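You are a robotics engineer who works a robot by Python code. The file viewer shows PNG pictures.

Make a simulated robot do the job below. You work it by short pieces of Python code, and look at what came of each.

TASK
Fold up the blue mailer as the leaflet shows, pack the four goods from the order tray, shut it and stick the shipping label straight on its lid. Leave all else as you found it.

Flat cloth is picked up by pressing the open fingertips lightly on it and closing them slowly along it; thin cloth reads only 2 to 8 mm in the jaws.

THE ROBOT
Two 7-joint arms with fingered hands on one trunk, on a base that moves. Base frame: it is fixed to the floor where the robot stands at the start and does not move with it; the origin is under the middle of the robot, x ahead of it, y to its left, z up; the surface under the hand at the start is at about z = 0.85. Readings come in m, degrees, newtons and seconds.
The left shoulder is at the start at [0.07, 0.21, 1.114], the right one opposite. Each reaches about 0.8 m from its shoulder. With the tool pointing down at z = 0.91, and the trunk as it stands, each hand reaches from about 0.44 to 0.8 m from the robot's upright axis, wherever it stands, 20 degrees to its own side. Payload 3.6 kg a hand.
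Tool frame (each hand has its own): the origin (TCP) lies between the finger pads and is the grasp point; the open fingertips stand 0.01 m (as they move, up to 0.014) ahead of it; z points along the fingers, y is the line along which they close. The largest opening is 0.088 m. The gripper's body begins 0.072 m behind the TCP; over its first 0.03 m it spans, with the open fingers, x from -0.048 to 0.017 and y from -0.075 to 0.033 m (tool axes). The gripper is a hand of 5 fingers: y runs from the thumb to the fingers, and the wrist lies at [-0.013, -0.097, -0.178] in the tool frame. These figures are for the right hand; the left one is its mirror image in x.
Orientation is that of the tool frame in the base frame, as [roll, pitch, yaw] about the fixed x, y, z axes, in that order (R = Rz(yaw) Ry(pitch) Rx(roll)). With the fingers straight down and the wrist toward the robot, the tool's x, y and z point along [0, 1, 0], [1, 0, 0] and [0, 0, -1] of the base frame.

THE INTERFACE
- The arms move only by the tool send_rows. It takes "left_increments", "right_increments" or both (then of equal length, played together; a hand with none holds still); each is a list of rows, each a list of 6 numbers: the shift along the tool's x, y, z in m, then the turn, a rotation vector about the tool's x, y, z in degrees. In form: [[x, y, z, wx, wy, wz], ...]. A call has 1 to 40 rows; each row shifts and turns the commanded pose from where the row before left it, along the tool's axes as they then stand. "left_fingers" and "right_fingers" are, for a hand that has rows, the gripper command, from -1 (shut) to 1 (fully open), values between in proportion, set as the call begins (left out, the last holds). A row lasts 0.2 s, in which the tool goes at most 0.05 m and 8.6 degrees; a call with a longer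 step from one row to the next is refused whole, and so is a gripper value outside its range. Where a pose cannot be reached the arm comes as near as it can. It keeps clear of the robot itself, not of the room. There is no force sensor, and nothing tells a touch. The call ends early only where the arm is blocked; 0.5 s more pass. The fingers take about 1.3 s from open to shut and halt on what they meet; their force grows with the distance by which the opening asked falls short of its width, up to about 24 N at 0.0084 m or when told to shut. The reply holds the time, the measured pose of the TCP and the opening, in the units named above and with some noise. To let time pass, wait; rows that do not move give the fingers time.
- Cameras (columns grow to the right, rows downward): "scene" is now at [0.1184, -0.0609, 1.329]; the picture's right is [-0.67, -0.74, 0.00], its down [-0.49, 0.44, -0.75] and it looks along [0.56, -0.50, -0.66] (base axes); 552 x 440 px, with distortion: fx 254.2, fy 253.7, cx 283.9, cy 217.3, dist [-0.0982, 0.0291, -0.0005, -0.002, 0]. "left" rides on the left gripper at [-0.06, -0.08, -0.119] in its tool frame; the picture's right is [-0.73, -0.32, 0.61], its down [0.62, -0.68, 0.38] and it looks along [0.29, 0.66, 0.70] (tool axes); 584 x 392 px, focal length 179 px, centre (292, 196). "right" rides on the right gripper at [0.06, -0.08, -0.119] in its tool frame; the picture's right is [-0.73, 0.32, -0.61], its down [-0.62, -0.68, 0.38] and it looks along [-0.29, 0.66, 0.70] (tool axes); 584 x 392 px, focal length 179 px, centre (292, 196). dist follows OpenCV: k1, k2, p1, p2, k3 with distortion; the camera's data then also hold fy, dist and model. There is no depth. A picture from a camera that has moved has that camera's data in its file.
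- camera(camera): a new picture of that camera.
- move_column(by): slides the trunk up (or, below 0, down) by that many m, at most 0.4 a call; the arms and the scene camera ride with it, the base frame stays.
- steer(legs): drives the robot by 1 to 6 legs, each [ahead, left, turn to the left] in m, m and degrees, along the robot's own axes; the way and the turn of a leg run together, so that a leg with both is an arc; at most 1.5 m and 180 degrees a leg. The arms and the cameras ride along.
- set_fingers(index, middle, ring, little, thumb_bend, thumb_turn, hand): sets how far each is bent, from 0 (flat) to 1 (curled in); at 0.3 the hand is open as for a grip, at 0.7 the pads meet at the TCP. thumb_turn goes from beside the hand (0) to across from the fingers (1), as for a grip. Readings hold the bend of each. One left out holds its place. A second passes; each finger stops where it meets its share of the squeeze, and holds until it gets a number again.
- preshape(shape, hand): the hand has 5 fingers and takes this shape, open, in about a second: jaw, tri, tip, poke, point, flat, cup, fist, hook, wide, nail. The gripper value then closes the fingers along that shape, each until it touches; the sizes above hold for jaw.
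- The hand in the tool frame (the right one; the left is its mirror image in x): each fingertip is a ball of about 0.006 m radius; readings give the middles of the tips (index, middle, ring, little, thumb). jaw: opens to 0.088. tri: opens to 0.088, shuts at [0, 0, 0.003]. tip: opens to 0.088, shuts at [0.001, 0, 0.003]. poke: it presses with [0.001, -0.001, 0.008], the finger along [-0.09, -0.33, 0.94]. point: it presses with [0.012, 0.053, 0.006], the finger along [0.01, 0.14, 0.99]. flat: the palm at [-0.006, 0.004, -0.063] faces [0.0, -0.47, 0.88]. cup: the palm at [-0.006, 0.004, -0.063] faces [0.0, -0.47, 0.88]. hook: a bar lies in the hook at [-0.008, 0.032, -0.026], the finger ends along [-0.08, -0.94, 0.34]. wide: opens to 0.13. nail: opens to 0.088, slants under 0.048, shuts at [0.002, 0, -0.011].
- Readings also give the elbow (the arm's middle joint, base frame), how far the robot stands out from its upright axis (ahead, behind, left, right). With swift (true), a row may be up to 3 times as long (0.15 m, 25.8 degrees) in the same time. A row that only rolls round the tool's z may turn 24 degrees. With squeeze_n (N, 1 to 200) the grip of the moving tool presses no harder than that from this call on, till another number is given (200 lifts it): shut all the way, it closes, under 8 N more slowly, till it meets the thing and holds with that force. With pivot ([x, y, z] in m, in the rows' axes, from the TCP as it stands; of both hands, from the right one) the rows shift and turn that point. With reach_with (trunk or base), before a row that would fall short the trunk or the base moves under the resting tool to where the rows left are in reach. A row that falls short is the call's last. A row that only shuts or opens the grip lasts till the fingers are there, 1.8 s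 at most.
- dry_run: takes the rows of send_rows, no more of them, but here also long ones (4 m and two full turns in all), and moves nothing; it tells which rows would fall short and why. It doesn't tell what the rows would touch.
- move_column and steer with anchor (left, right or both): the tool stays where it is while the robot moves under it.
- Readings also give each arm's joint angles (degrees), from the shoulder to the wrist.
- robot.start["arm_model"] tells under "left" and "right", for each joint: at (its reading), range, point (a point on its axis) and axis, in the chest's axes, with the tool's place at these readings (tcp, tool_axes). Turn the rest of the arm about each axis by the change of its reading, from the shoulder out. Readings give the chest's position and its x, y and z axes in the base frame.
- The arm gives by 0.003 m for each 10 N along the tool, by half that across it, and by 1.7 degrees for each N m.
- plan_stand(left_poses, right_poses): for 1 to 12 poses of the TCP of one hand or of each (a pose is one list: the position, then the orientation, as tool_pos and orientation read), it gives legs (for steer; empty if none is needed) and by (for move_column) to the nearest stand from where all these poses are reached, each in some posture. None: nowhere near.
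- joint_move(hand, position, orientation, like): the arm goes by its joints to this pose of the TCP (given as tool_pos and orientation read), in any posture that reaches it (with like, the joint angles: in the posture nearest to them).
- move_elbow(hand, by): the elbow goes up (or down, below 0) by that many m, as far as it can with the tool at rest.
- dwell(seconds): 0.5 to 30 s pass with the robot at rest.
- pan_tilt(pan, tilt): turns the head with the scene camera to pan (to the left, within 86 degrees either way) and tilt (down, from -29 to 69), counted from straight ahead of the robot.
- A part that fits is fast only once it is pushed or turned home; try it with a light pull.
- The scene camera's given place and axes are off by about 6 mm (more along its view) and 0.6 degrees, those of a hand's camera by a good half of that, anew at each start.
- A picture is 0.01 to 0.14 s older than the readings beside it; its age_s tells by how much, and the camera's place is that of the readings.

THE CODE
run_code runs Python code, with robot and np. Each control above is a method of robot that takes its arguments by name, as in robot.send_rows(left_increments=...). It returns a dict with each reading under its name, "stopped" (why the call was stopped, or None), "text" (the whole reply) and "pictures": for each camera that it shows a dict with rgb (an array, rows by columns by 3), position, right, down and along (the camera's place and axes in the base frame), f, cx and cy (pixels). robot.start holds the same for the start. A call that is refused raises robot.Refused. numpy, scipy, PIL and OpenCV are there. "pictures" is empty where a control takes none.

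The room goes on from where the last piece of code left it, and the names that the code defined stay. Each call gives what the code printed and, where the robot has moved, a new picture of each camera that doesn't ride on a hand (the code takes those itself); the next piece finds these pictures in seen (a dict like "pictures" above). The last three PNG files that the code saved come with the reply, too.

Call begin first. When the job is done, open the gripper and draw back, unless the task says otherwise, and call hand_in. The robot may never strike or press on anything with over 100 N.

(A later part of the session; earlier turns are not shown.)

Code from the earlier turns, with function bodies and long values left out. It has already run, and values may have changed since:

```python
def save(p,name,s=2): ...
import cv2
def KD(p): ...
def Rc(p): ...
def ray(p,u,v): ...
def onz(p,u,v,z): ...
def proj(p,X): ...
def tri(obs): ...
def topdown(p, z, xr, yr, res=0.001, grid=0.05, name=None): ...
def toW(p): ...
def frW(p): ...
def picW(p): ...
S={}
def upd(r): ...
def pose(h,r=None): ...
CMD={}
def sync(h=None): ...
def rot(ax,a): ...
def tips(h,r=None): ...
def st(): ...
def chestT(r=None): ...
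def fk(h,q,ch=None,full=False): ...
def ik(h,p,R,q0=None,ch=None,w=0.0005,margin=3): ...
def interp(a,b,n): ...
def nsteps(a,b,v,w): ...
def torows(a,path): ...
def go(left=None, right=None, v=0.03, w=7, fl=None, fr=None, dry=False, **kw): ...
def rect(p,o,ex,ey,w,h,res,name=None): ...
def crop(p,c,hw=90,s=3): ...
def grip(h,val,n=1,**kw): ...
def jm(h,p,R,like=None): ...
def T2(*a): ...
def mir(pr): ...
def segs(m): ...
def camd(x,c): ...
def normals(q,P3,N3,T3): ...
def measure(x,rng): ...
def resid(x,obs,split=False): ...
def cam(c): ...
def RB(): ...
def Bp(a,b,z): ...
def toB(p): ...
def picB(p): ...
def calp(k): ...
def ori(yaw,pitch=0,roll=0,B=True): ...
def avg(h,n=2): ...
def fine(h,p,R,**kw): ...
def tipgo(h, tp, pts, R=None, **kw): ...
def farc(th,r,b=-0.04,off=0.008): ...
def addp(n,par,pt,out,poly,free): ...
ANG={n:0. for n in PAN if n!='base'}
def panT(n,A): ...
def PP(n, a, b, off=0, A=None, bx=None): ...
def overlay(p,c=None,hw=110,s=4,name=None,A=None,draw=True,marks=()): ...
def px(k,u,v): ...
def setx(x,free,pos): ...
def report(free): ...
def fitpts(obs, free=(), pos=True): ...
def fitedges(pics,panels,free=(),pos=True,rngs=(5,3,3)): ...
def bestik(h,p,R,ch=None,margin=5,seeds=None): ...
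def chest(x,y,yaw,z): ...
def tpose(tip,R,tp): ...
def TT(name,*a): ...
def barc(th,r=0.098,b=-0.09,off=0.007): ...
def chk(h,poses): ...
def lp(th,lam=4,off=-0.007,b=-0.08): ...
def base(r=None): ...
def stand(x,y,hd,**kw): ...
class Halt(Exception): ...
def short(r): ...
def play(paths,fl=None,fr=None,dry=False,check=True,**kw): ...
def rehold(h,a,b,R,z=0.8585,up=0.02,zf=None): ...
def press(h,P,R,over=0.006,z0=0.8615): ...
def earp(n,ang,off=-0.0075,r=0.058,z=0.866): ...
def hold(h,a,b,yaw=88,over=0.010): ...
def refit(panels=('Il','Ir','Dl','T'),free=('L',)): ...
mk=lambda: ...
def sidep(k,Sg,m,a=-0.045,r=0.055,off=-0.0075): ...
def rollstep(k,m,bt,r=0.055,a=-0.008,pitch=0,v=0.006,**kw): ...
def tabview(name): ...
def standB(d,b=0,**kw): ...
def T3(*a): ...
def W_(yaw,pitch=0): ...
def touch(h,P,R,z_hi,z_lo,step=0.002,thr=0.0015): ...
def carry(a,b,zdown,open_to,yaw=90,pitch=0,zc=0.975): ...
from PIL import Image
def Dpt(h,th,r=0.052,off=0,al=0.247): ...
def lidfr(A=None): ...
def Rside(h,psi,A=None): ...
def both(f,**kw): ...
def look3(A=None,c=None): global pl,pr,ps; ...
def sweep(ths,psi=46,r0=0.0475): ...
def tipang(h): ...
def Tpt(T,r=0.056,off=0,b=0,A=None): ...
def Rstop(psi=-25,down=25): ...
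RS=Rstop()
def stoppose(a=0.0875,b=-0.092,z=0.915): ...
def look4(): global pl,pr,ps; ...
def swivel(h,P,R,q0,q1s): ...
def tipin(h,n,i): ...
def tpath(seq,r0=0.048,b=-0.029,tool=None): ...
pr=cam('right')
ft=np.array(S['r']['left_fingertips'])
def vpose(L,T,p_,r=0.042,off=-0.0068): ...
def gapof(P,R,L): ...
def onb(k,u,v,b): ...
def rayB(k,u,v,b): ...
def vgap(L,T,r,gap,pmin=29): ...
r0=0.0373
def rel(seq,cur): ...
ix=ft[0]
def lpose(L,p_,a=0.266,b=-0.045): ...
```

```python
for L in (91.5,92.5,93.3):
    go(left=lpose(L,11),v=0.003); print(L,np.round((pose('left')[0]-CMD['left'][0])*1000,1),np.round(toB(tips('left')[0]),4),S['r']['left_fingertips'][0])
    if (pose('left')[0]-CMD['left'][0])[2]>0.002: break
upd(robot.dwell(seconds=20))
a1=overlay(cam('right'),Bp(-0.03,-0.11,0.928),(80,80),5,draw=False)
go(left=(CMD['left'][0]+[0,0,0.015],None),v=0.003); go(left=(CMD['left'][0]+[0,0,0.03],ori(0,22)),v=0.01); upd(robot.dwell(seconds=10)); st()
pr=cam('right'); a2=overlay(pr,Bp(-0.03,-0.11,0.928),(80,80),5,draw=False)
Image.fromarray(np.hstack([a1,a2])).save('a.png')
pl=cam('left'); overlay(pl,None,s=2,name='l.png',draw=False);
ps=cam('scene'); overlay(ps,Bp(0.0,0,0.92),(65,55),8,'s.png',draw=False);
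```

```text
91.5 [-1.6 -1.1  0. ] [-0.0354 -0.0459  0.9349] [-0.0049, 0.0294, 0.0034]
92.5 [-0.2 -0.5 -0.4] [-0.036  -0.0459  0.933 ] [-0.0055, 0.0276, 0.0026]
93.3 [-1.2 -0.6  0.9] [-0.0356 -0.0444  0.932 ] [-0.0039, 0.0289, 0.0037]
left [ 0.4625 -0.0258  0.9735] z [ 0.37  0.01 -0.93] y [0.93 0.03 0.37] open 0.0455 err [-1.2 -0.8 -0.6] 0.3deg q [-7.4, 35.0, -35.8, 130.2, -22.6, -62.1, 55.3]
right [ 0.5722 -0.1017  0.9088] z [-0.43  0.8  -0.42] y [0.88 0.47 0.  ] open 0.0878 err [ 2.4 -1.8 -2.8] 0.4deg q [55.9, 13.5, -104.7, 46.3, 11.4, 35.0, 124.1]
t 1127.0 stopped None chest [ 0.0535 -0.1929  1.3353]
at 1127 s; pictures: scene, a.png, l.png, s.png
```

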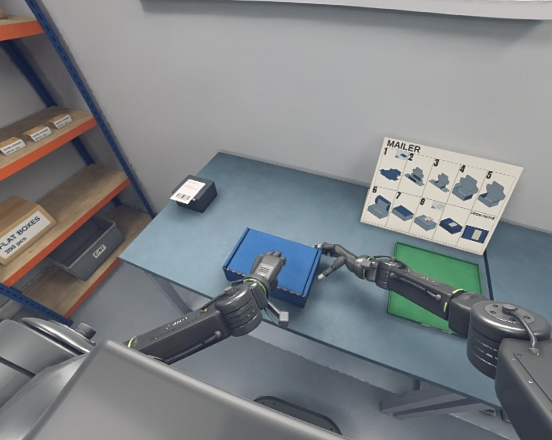

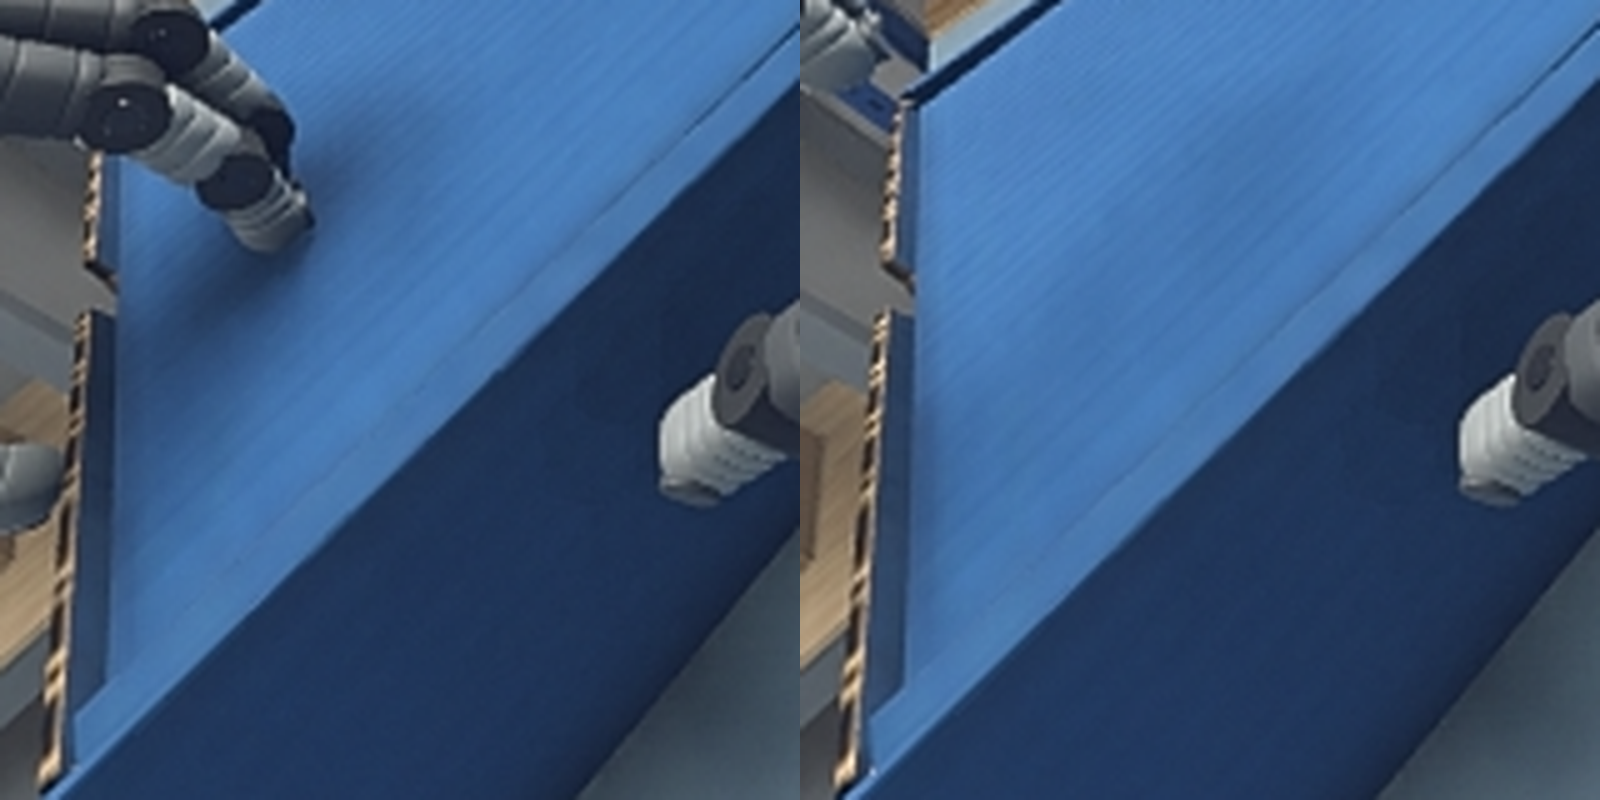

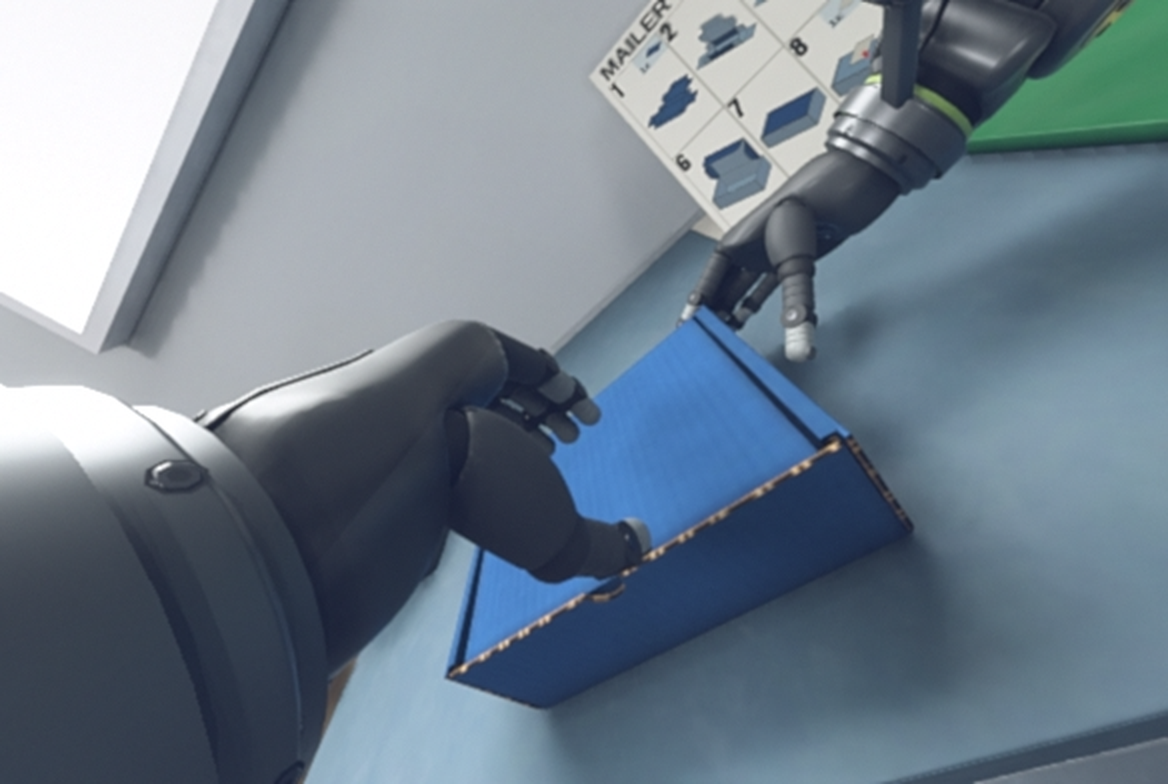

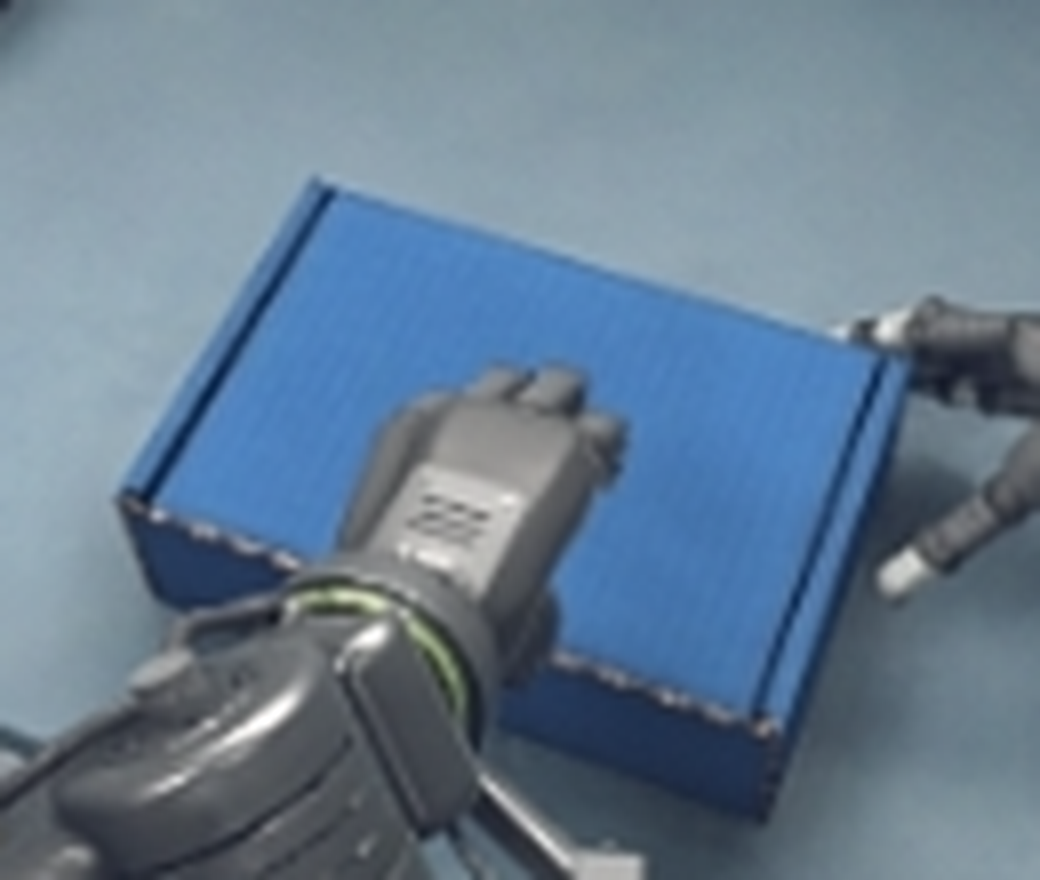

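```python
go(left=(CMD['left'][0]+[0,0.12,0.06],ori(-20,25)),v=0.02)
go(right=[(stoppose(0.105,-0.095,0.917),RS),(stoppose(0.11,-0.18,0.94),RS),(stoppose(0.08,-0.26,1.0),RS)],v=0.015)
go(right=((0.72,-0.52,0.985),W_(0,30)),v=0.03,w=6); st()
pr=cam('right'); overlay(pr,None,s=2,name='r.png',draw=False);
ps=cam('scene'); overlay(ps,None,s=2,name='s.png',draw=False);
```

```text
left [0.462  0.0962 1.032 ] z [ 0.4  -0.13 -0.91] y [ 0.86 -0.28  0.42] open 0.0455 err [-1.6  1.1 -2.1] 0.4deg q [-27.2, 76.8, -7.9, 130.8, -2.8, -23.6, 68.3]
right [ 0.7237 -0.5205  0.9798] z [ 0.5   0.01 -0.87] y [0.87 0.   0.5 ] open 0.0878 err [ 3.7 -0.5 -5.2] 0.5deg q [64.4, 55.3, -98.8, 77.3, -22.1, -26.8, 116.9]
t 1135.8 stopped None chest [ 0.054  -0.195   1.3355]
at 1136 s; pictures: scene, r.png, s.png
```

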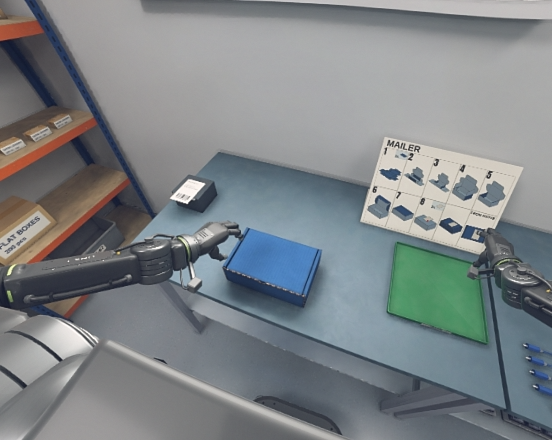

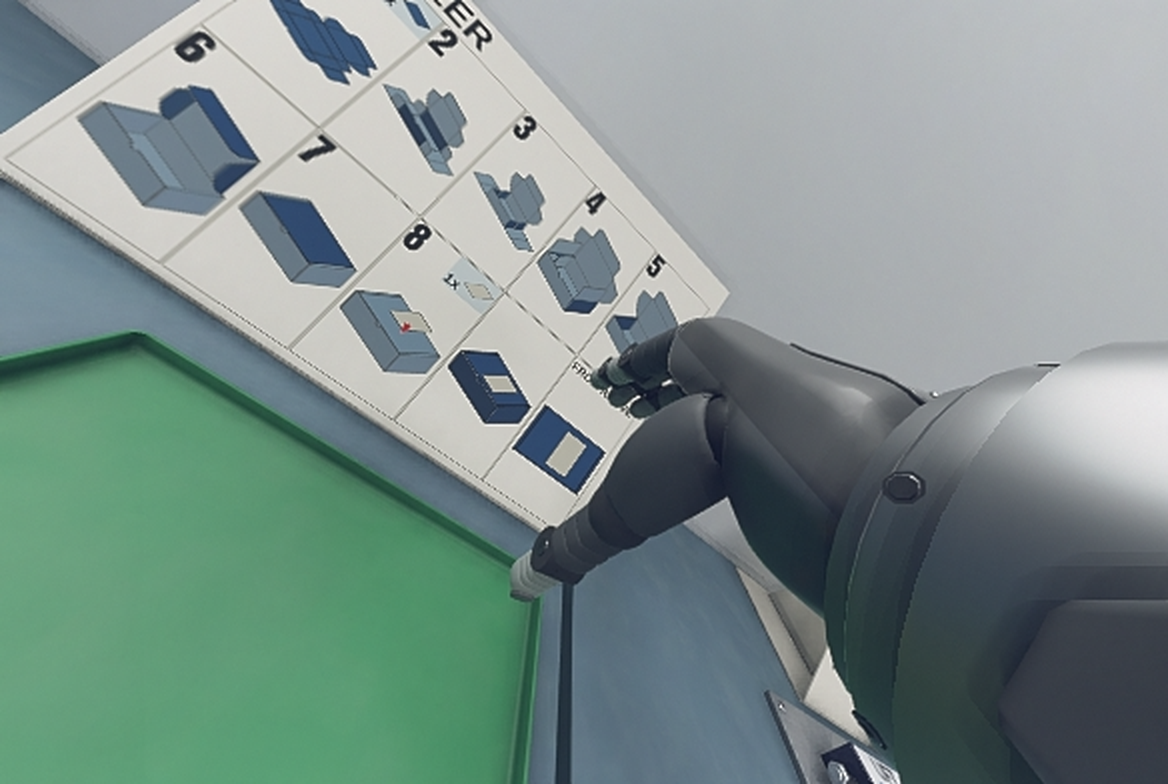

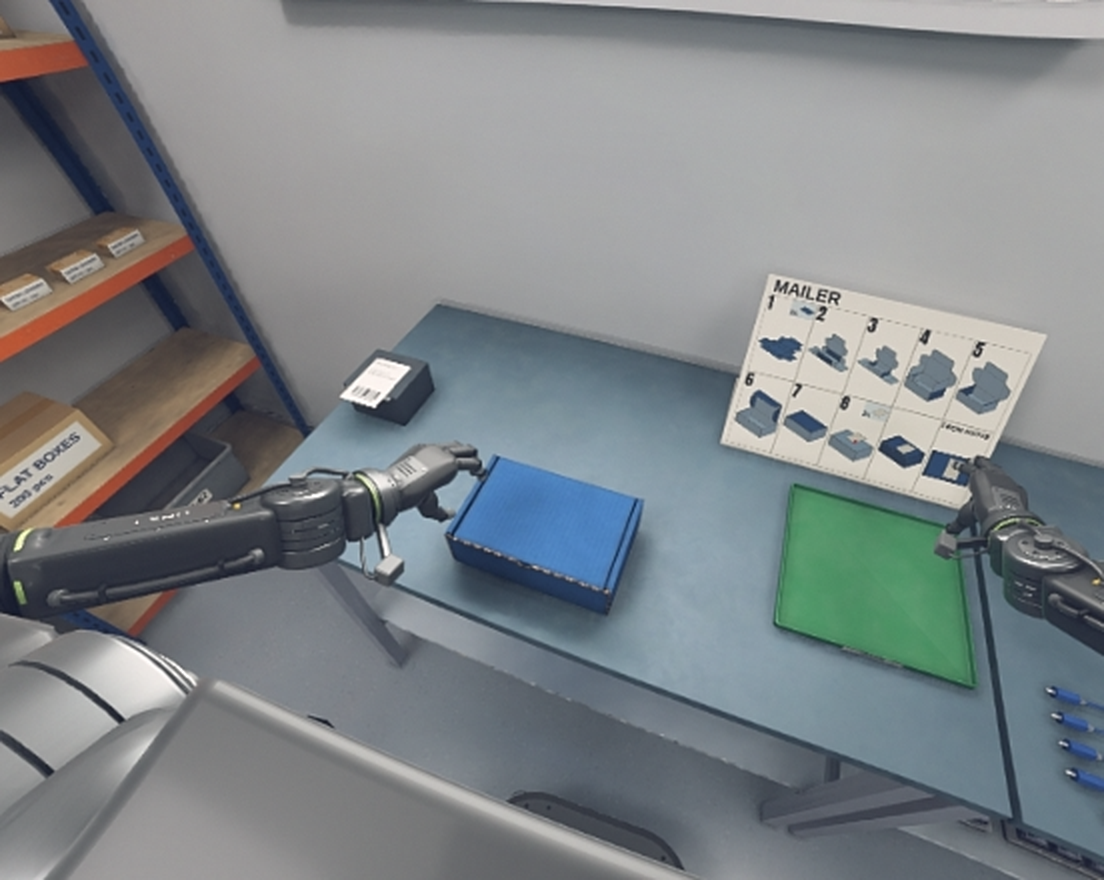

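```python
go(right=((0.73,-0.63,0.975),W_(8,30)),v=0.03,w=6); upd(robot.dwell(seconds=0.5))
ims=[cam('right') for i in range(4)]; pr=dict(ims[-1]); pr['rgb']=np.mean([i['rgb'] for i in ims],0).astype(np.uint8)
overlay(pr,(0.87,-0.53,0.92),(75,60),8,name='r.png',draw=False);
```

```text
at 1139 s; pictures: scene, r.png
```

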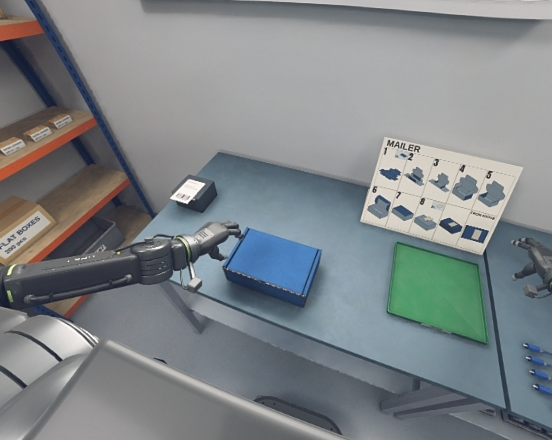

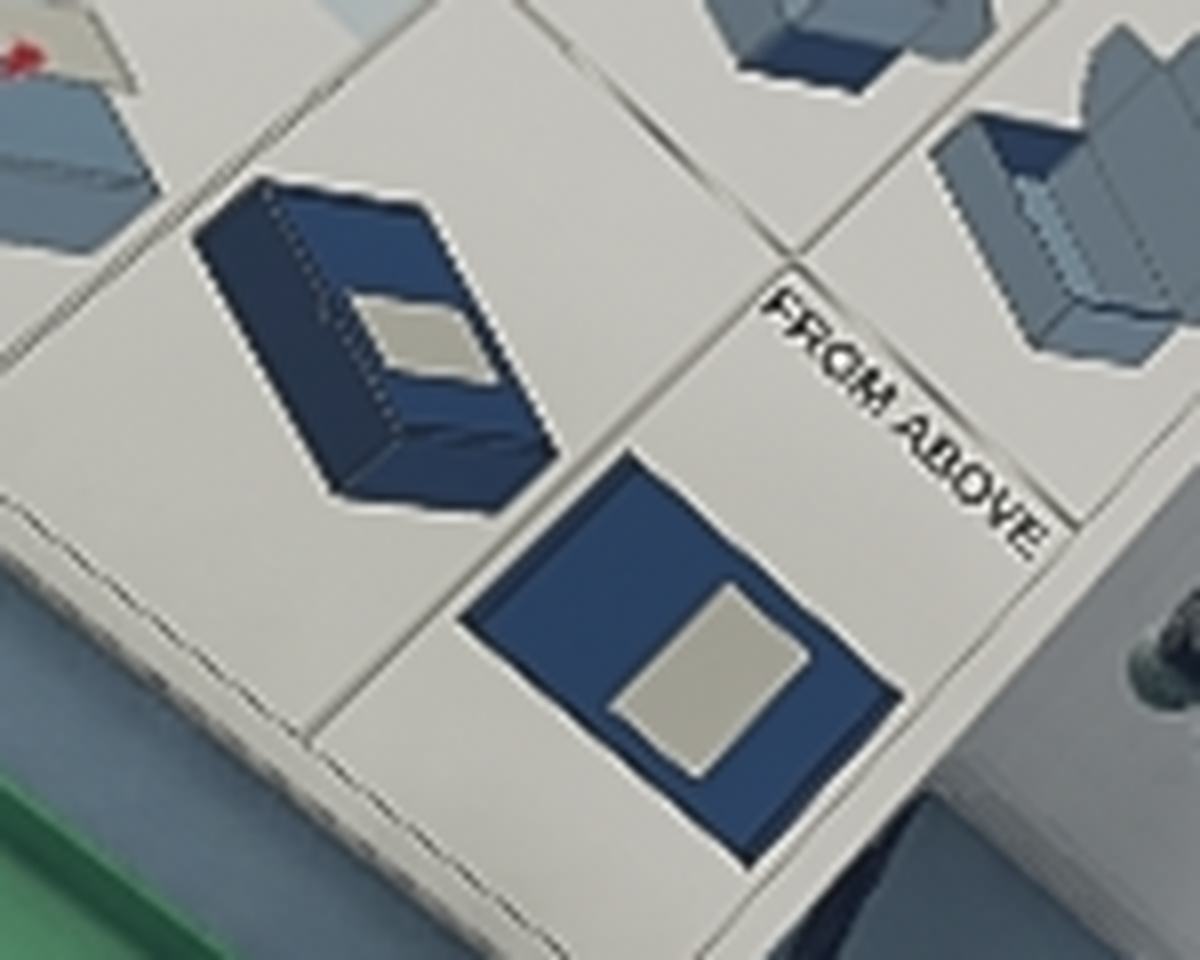

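```python
H=cv2.getPerspectiveTransform(np.float32([[458,620],[630,451],[904,696],[750,869]]),np.float32([[-0.0785,0.1215],[0.0785,0.1215],[0.0785,-0.1215],[-0.0785,-0.1215]]))
q=cv2.perspectiveTransform(np.float32([[[608,708],[730,581],[811,656],[697,780]]]),H)[0]; print(np.round(q,4),q.mean(0))
go(right=((0.45,-0.50,1.08),W_(35,25)),v=0.035,w=6)
go(left=((0.44,0.12,1.08),W_(-20,30)),v=0.03,w=6)
stand(0.10,0.16,0); upd(robot.pan_tilt(pan=10,tilt=48)); st()
ps=cam('scene'); overlay(ps,None,s=2,name='s.png',draw=False);
pl=cam('left'); overlay(pl,None,s=2,name='l.png',draw=False);
```

```text
[[-0.0591  0.0165]
 [ 0.0577  0.0164]
 [ 0.0561 -0.0566]
 [-0.0569 -0.0568]] [-0.0005 -0.0201]
base [0.098 0.166 0.9  ] None []
left [0.4975 0.465  1.0791] z [ 0.46 -0.18 -0.87] y [ 0.81 -0.32  0.5 ] open 0.0455 err [ 0.5 -0.4  2. ] 0.1deg q [-65.4, 71.9, 34.2, 134.8, 3.7, -13.0, 61.4]
right [ 0.4884 -0.1575  1.081 ] z [ 0.35  0.24 -0.91] y [0.76 0.49 0.42] open 0.0878 err [-0.9 -1.1  0.6] 0.0deg q [-63.5, 64.2, 42.7, 128.2, -80.0, 21.2, 142.6]
t 1146.1 stopped None chest [0.1011 0.1647 1.3359]
at 1146 s; pictures: scene, s.png, l.png
```

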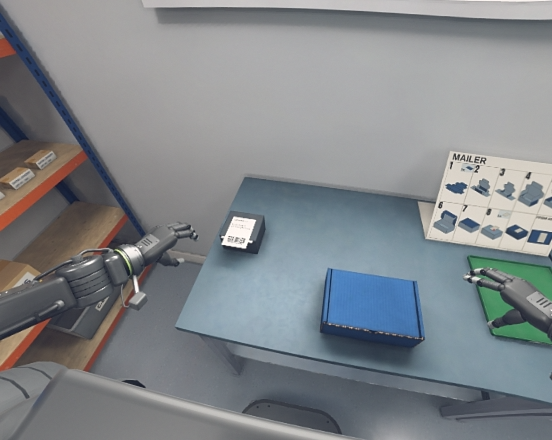

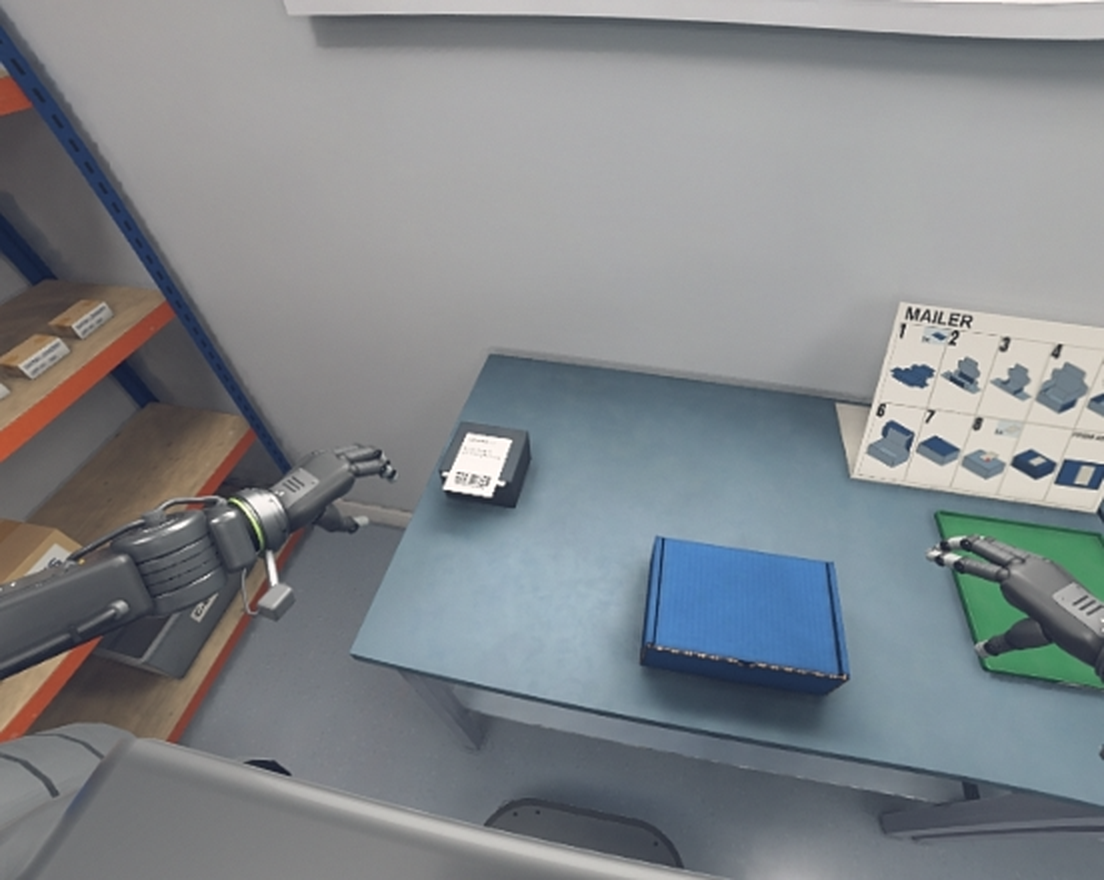

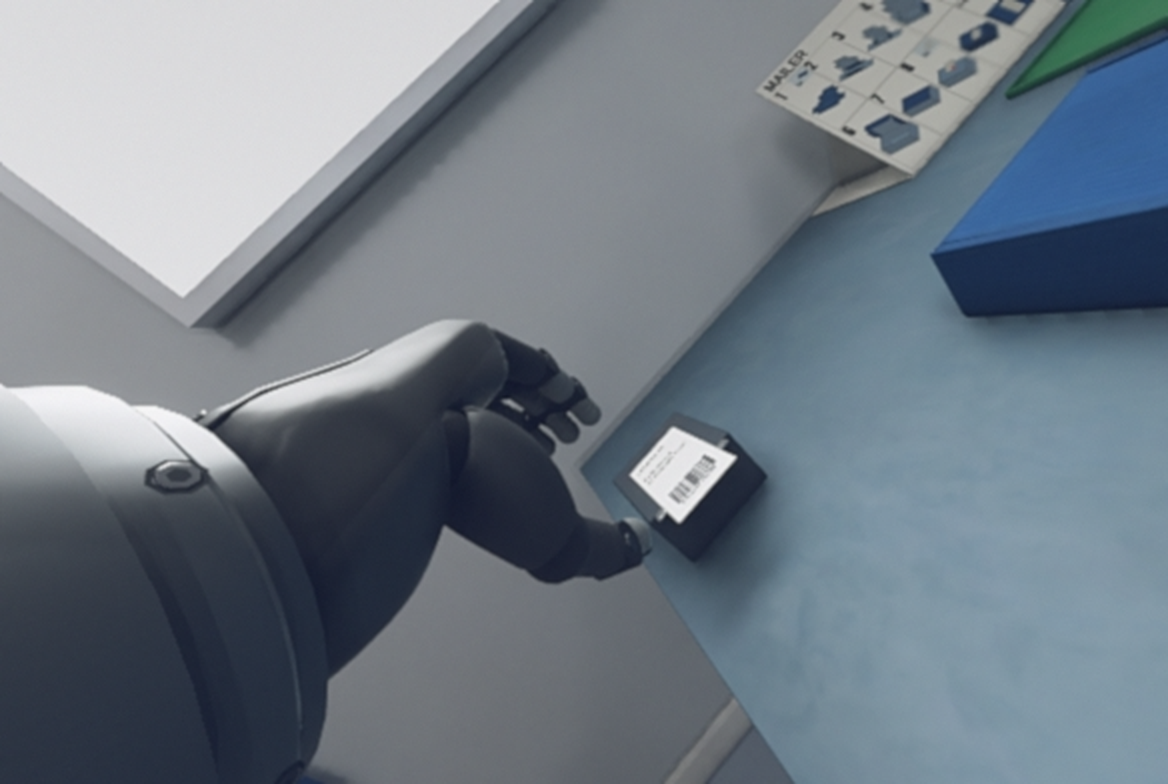

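```python
go(left=((0.615,0.43,1.0),W_(0,30)),v=0.025,w=6,fl=1); upd(robot.dwell(seconds=0.5)); st()
pA=cam('left'); overlay(pA,(0.70,0.415,0.91),(75,60),7,name='a.png',draw=False);
go(left=((0.66,0.36,1.0),W_(0,5)),v=0.025,w=6); upd(robot.dwell(seconds=0.5)); st()
pB=cam('left'); overlay(pB,None,s=2,name='b.png',draw=False);
ps=cam('scene'); overlay(ps,(0.70,0.415,0.91),(40,35),12,name='s.png',draw=False);
```

```text
left [0.6143 0.4285 0.9997] z [ 0.5  -0.   -0.87] y [ 0.87 -0.    0.5 ] open 0.0862 err [-0.7 -1.5 -0.3] 0.3deg q [1.2, 47.9, -26.2, 116.4, -9.9, -42.2, 59.4]
right [ 0.4897 -0.1578  1.0803] z [ 0.35  0.24 -0.91] y [0.76 0.49 0.42] open 0.0878 err [ 0.4 -1.4 -0.1] 0.2deg q [-63.5, 64.2, 42.7, 128.2, -80.0, 21.2, 142.5]
t 1148.8 stopped None chest [0.1008 0.1641 1.337 ]
left [0.6605 0.3579 1.0024] z [ 0.09  0.   -1.  ] y [1.   0.   0.09] open 0.0862 err [ 0.5 -2.1  2.4] 0.2deg q [30.1, 35.2, -39.3, 103.8, 19.2, -71.5, 41.6]
right [ 0.4898 -0.1582  1.0801] z [ 0.35  0.24 -0.91] y [0.76 0.49 0.42] open 0.0878 err [ 0.5 -1.7 -0.3] 0.1deg q [-63.6, 64.1, 42.8, 128.3, -80.0, 21.3, 142.5]
t 1150.9 stopped None chest [0.1006 0.1645 1.3356]
at 1151 s; pictures: scene, a.png, b.png, s.png
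```

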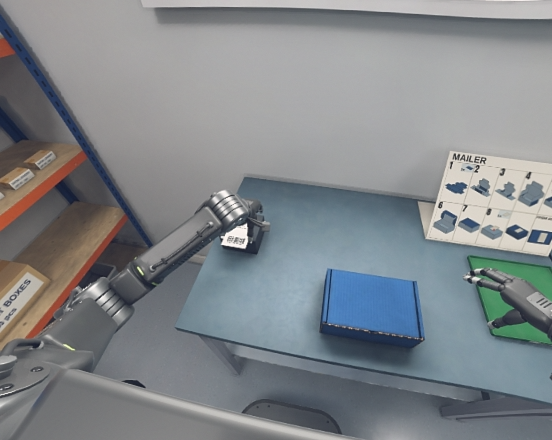

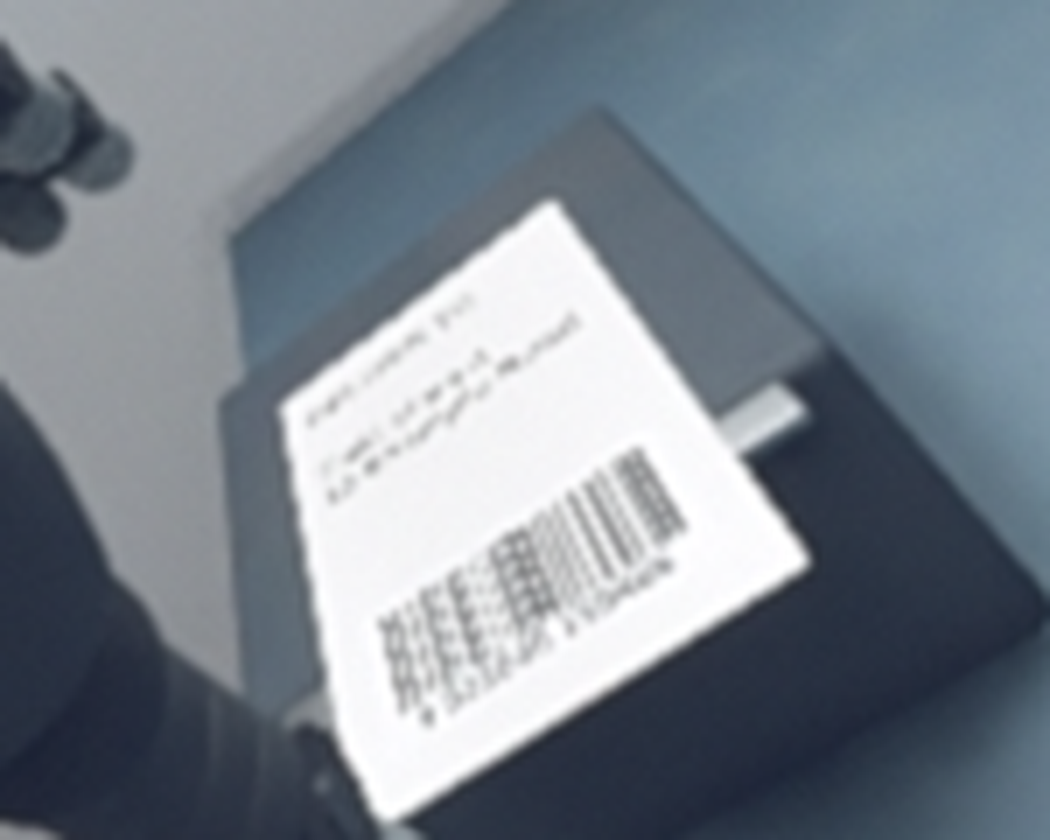

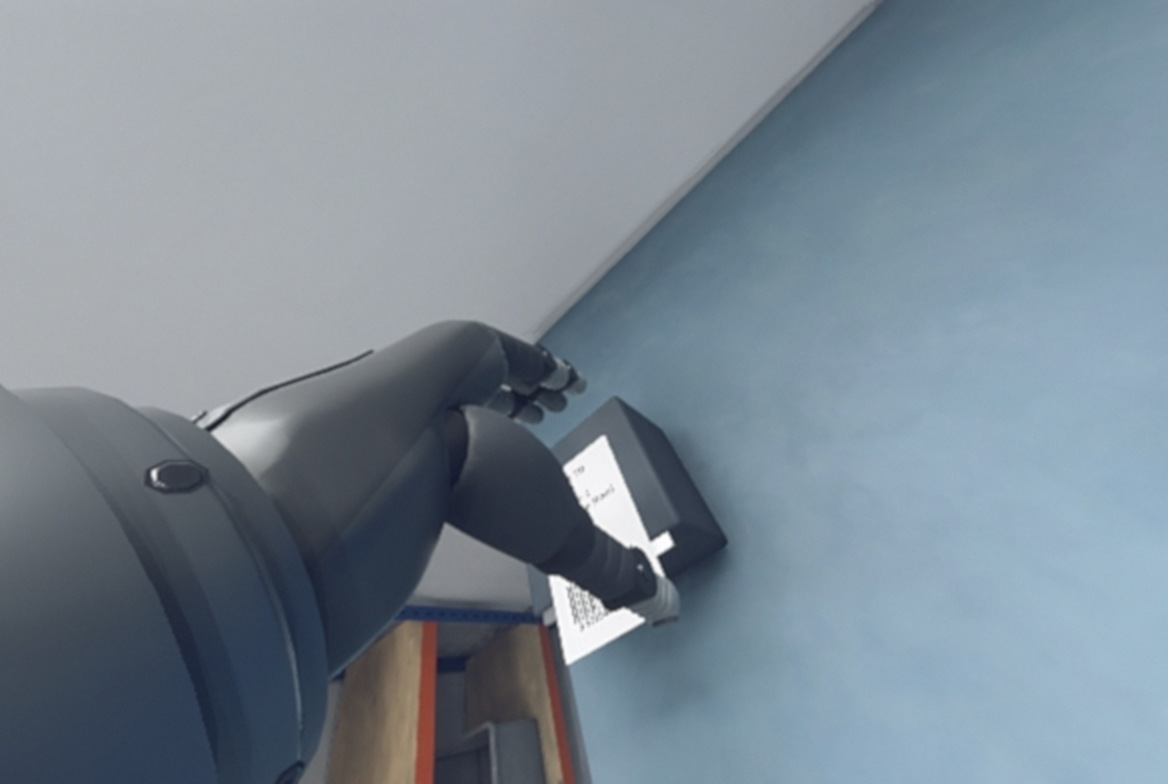

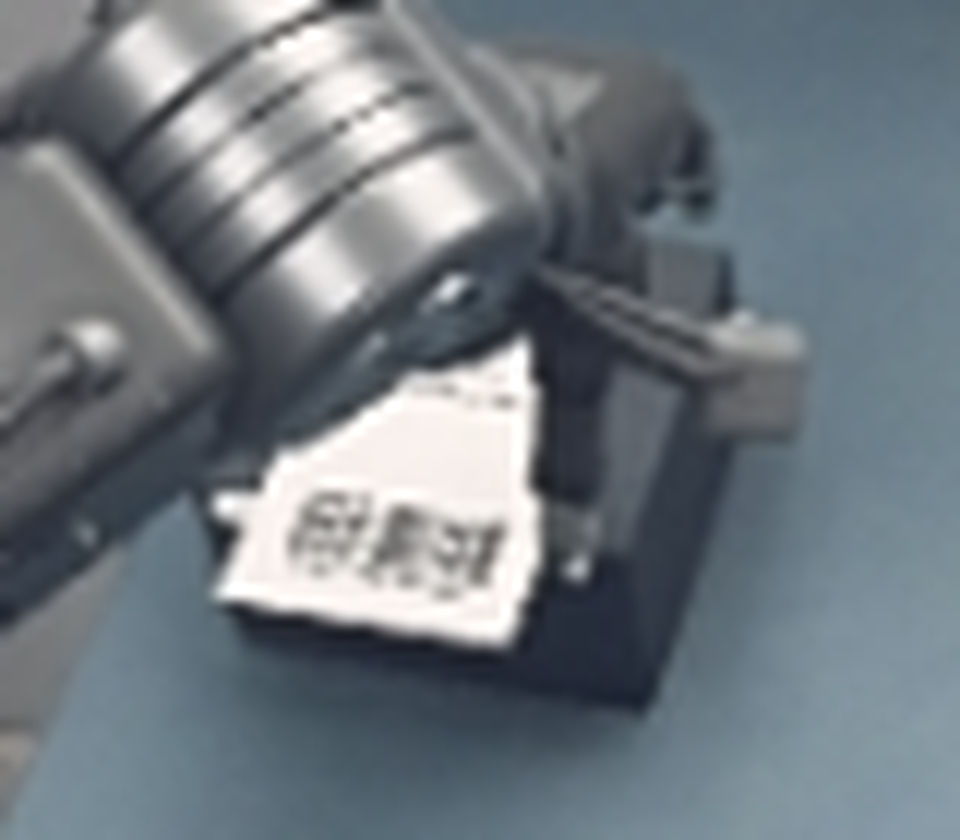

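```python
go(left=((0.67,0.475,0.995),W_(0,5)),v=0.025,w=6,fl=-0.5); upd(robot.dwell(seconds=0.5))
pB=cam('left'); overlay(pB,(0.70,0.415,0.91),(65,55),8,name='b.png',draw=False);
go(left=[((0.62,0.33,1.0),W_(0,25)),((0.60,0.30,0.93),W_(0,55))],v=0.025,w=6); upd(robot.dwell(seconds=0.5)); st()
pC=cam('left'); overlay(pC,None,s=2,name='c.png',draw=False);
```

```text
left [0.6006 0.2984 0.9304] z [ 0.82  0.   -0.57] y [ 0.57 -0.    0.82] open 0.0211 err [ 0.6 -1.6  0.4] 0.1deg q [-5.3, 18.7, -34.0, 93.4, -97.5, -35.5, 112.9]
right [ 0.4895 -0.1585  1.0801] z [ 0.35  0.24 -0.91] y [0.76 0.49 0.42] open 0.0878 err [ 0.2 -2.  -0.3] 0.2deg q [-63.5, 64.3, 42.6, 128.2, -80.0, 21.1, 142.4]
t 1156.5 stopped None chest [0.1002 0.1631 1.3367]
at 1157 s; pictures: scene, b.png, c.png
```

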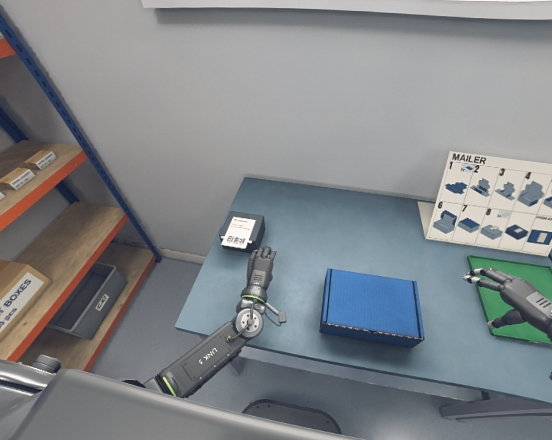

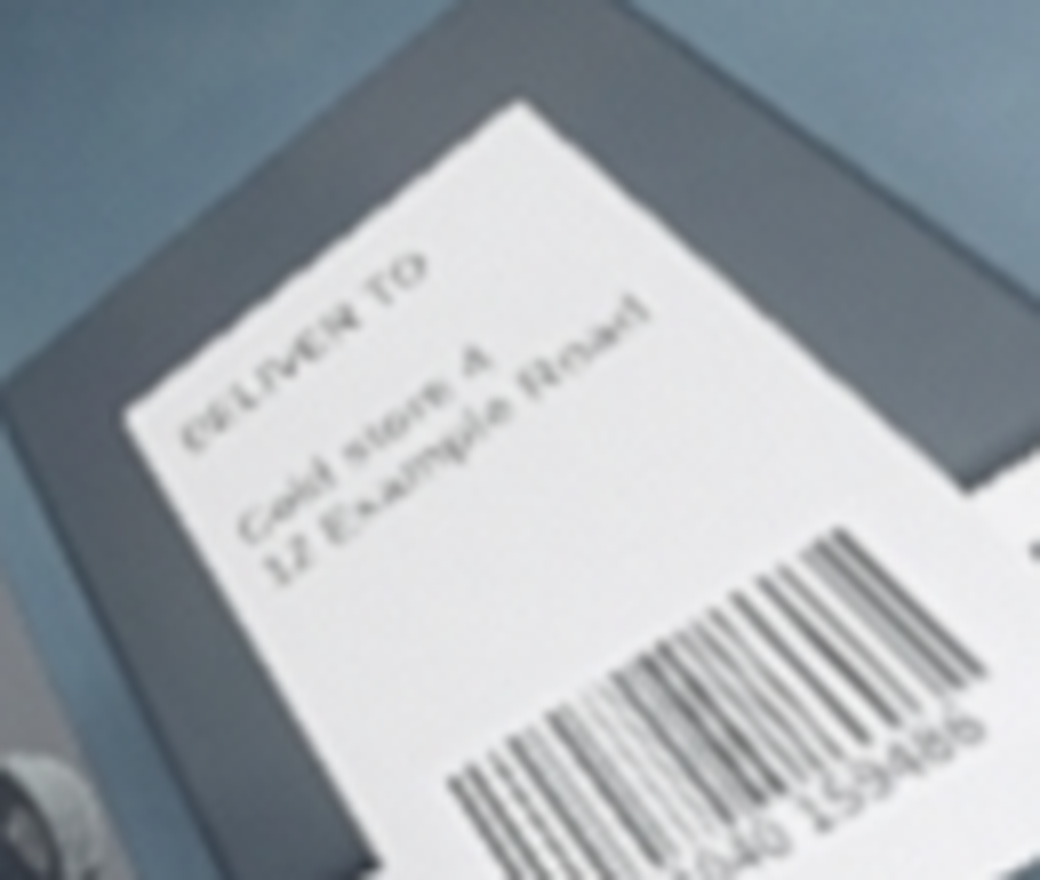

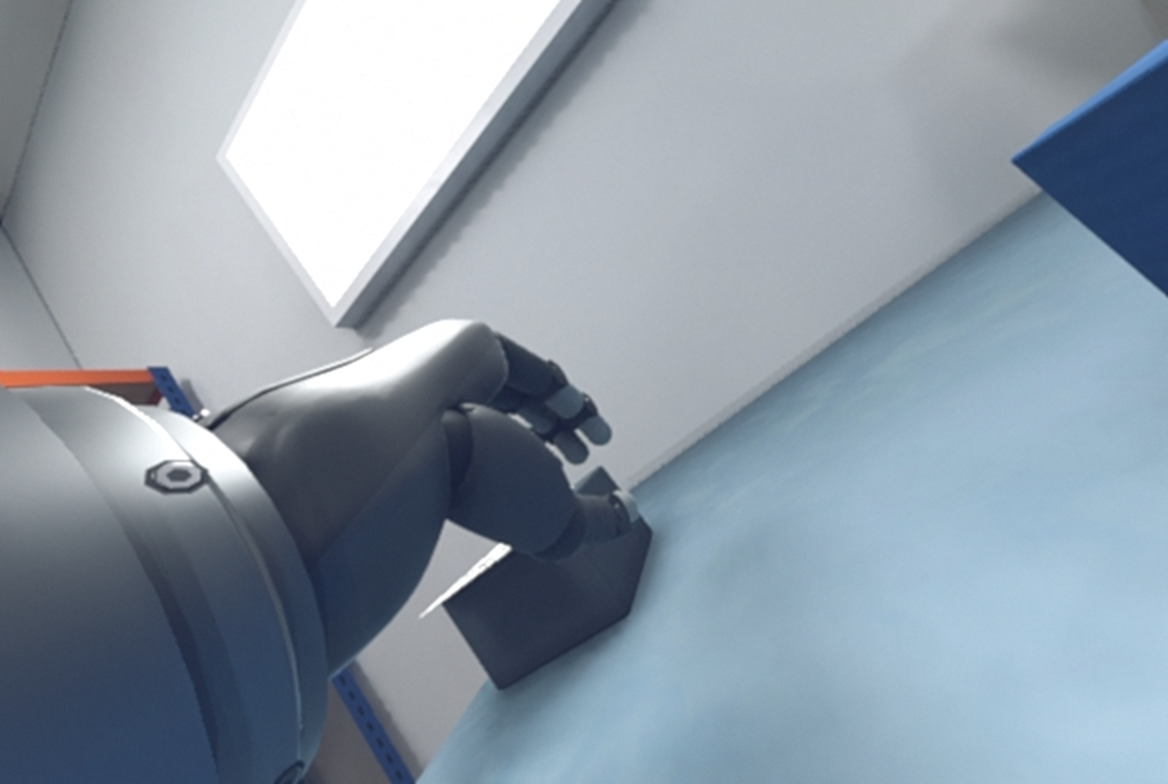

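```python
fl_=TT('label back-left',('a',279,408),('b',124,416)); fr_=TT('label back-right',('a',553,198),('b',522,97))
nl_=TT('label front-left',('a',388,824),('c',419,616))
TT('disp back-right top',('a',598,102),('c',602,466)); TT('disp front-right bottom',('a',1052,612),('c',629,614))
overlay(pB,None,s=2,name='d.png',draw=False);
ps=cam('scene'); overlay(ps,(0.70,0.415,0.91),(40,35),12,name='s.png',draw=False);
print(pB['position'],pA['position'],pC['position'])
```

```text
label back-left [0.7372 0.4609 0.925 ] B [0.2262 0.4363 0.925 ] [[0.2, -0.3], [-0.2, 0.4]]
label back-right [0.7375 0.3838 0.9248] B [0.2239 0.3592 0.9248] [[0.1, -0.3], [-0.2, 0.4]]
label front-left [0.6226 0.4552 0.9247] B [0.1114 0.4345 0.9247] [[-0.0, 0.3], [0.1, -0.2]]
disp back-right top [0.7666 0.3639 0.9205] B [0.2523 0.3384 0.9205] [[-0.0, 0.2], [0.0, -0.1]]
disp front-right bottom [0.6592 0.3647 0.8494] B [0.145  0.3428 0.8494] [[-0.0, -0.2], [-0.1, 0.3]]
[0.5858 0.4147 1.1039] [0.4924 0.3716 1.0638] [0.464  0.2412 0.9373]
at 1157 s; pictures: d.png, s.png
```

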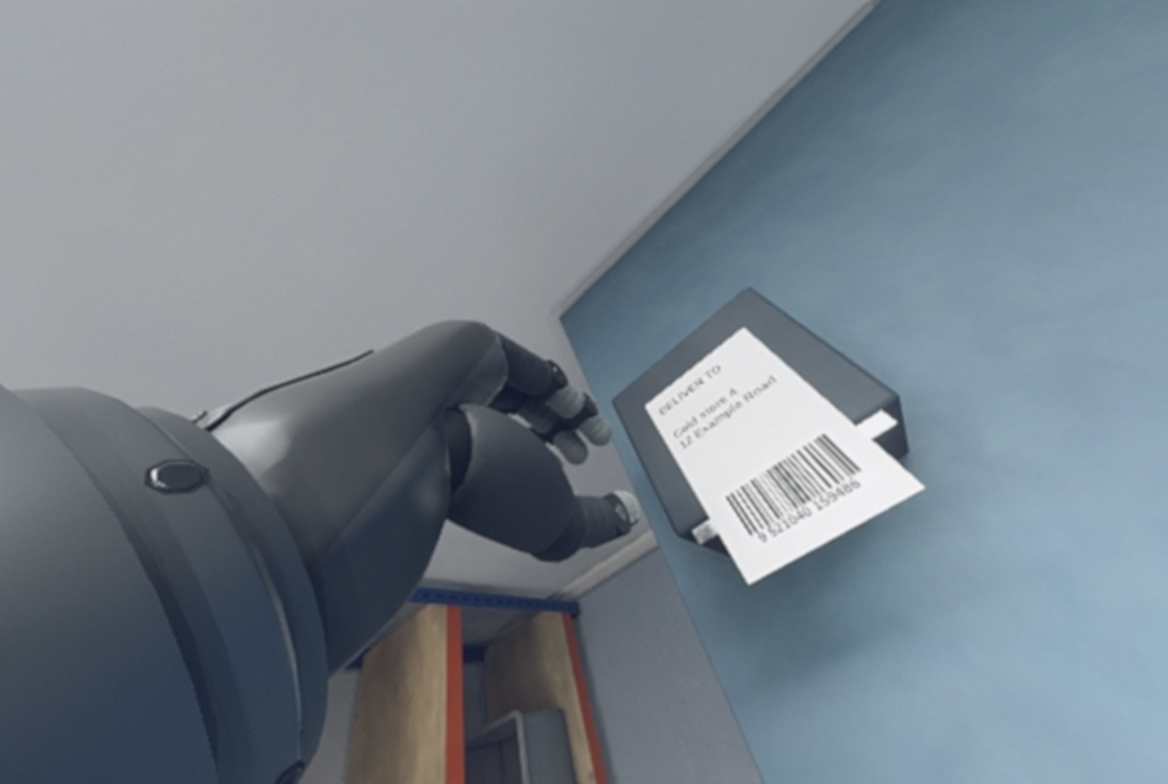

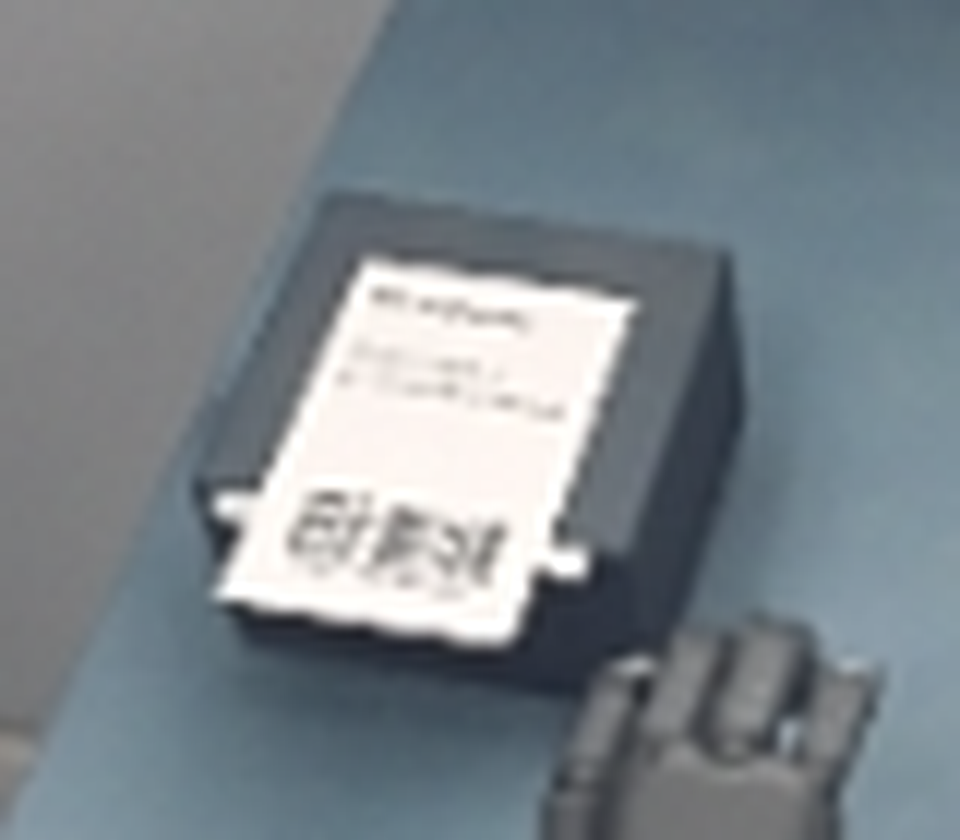

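```python
c1=TT('front-left',('a',388,824),('c',419,616),('d',749,586),('s',215,598))
c2=TT('front-right',('a',813,567),('d',926,487),('s',512,645))
TT('bar right-front',('a',810,412),('d',897,423),('s',583,578)); TT('bar right back',('a',778,382),('d',882,410))
TT('disp front-right top',('a',828,347),('d',899,396),('s',630,553))
for z in (0.921,0.923,0.925):
    print(z,[np.round(onz(*px('d',u,v),z)[:2],4).tolist() for u,v in ((749,586),(926,487),(745,326),(645,405))],[np.round(onz(*px('a',u,v),z)[:2],4).tolist() for u,v in ((388,824),(813,567),(553,198),(279,408))])
topdown(pB,0.9235,(0.60,0.78),(0.35,0.49),res=0.0002,grid=0.02,name='t.png');
```

```text
front-left [0.6238 0.4593 0.9241] B [0.1128 0.4385 0.9241] [[-2.9, 1.5], [-0.8, 1.1], [0.8, -2.3], [0.8, 0.1]]
front-right [0.6236 0.3843 0.9239] B [0.1101 0.3636 0.9239] [[0.2, -1.1], [-0.9, -0.2], [-0.2, 0.3]]
bar right-front [0.6481 0.3727 0.9224] B [0.1342 0.3512 0.9224] [[-0.3, -0.5], [-0.5, -0.1], [-0.0, 0.3]]
bar right back [0.6546 0.3731 0.924 ] B [0.1407 0.3513 0.924 ] [[0.2, -0.4], [-0.3, 0.5]]
disp front-right top [0.6576 0.3639 0.9219] B [0.1434 0.342  0.9219] [[0.4, -0.8], [-1.2, -0.5], [-0.2, 0.4]]
0.921 [[0.6233, 0.4617], [0.6239, 0.3835], [0.7405, 0.3824], [0.7411, 0.4609]] [[0.6264, 0.4574], [0.6254, 0.3854], [0.7438, 0.3845], [0.7438, 0.464]]
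0.923 [[0.6228, 0.4611], [0.6235, 0.3838], [0.7388, 0.3827], [0.7394, 0.4604]] [[0.6245, 0.4562], [0.6236, 0.3852], [0.7403, 0.3844], [0.7403, 0.4627]]
0.925 [[0.6224, 0.4606], [0.623, 0.3842], [0.7372, 0.3831], [0.7377, 0.4599]] [[0.6226, 0.455], [0.6217, 0.385], [0.7368, 0.3842], [0.7368, 0.4614]]
at 1157 s; pictures: t.png
```

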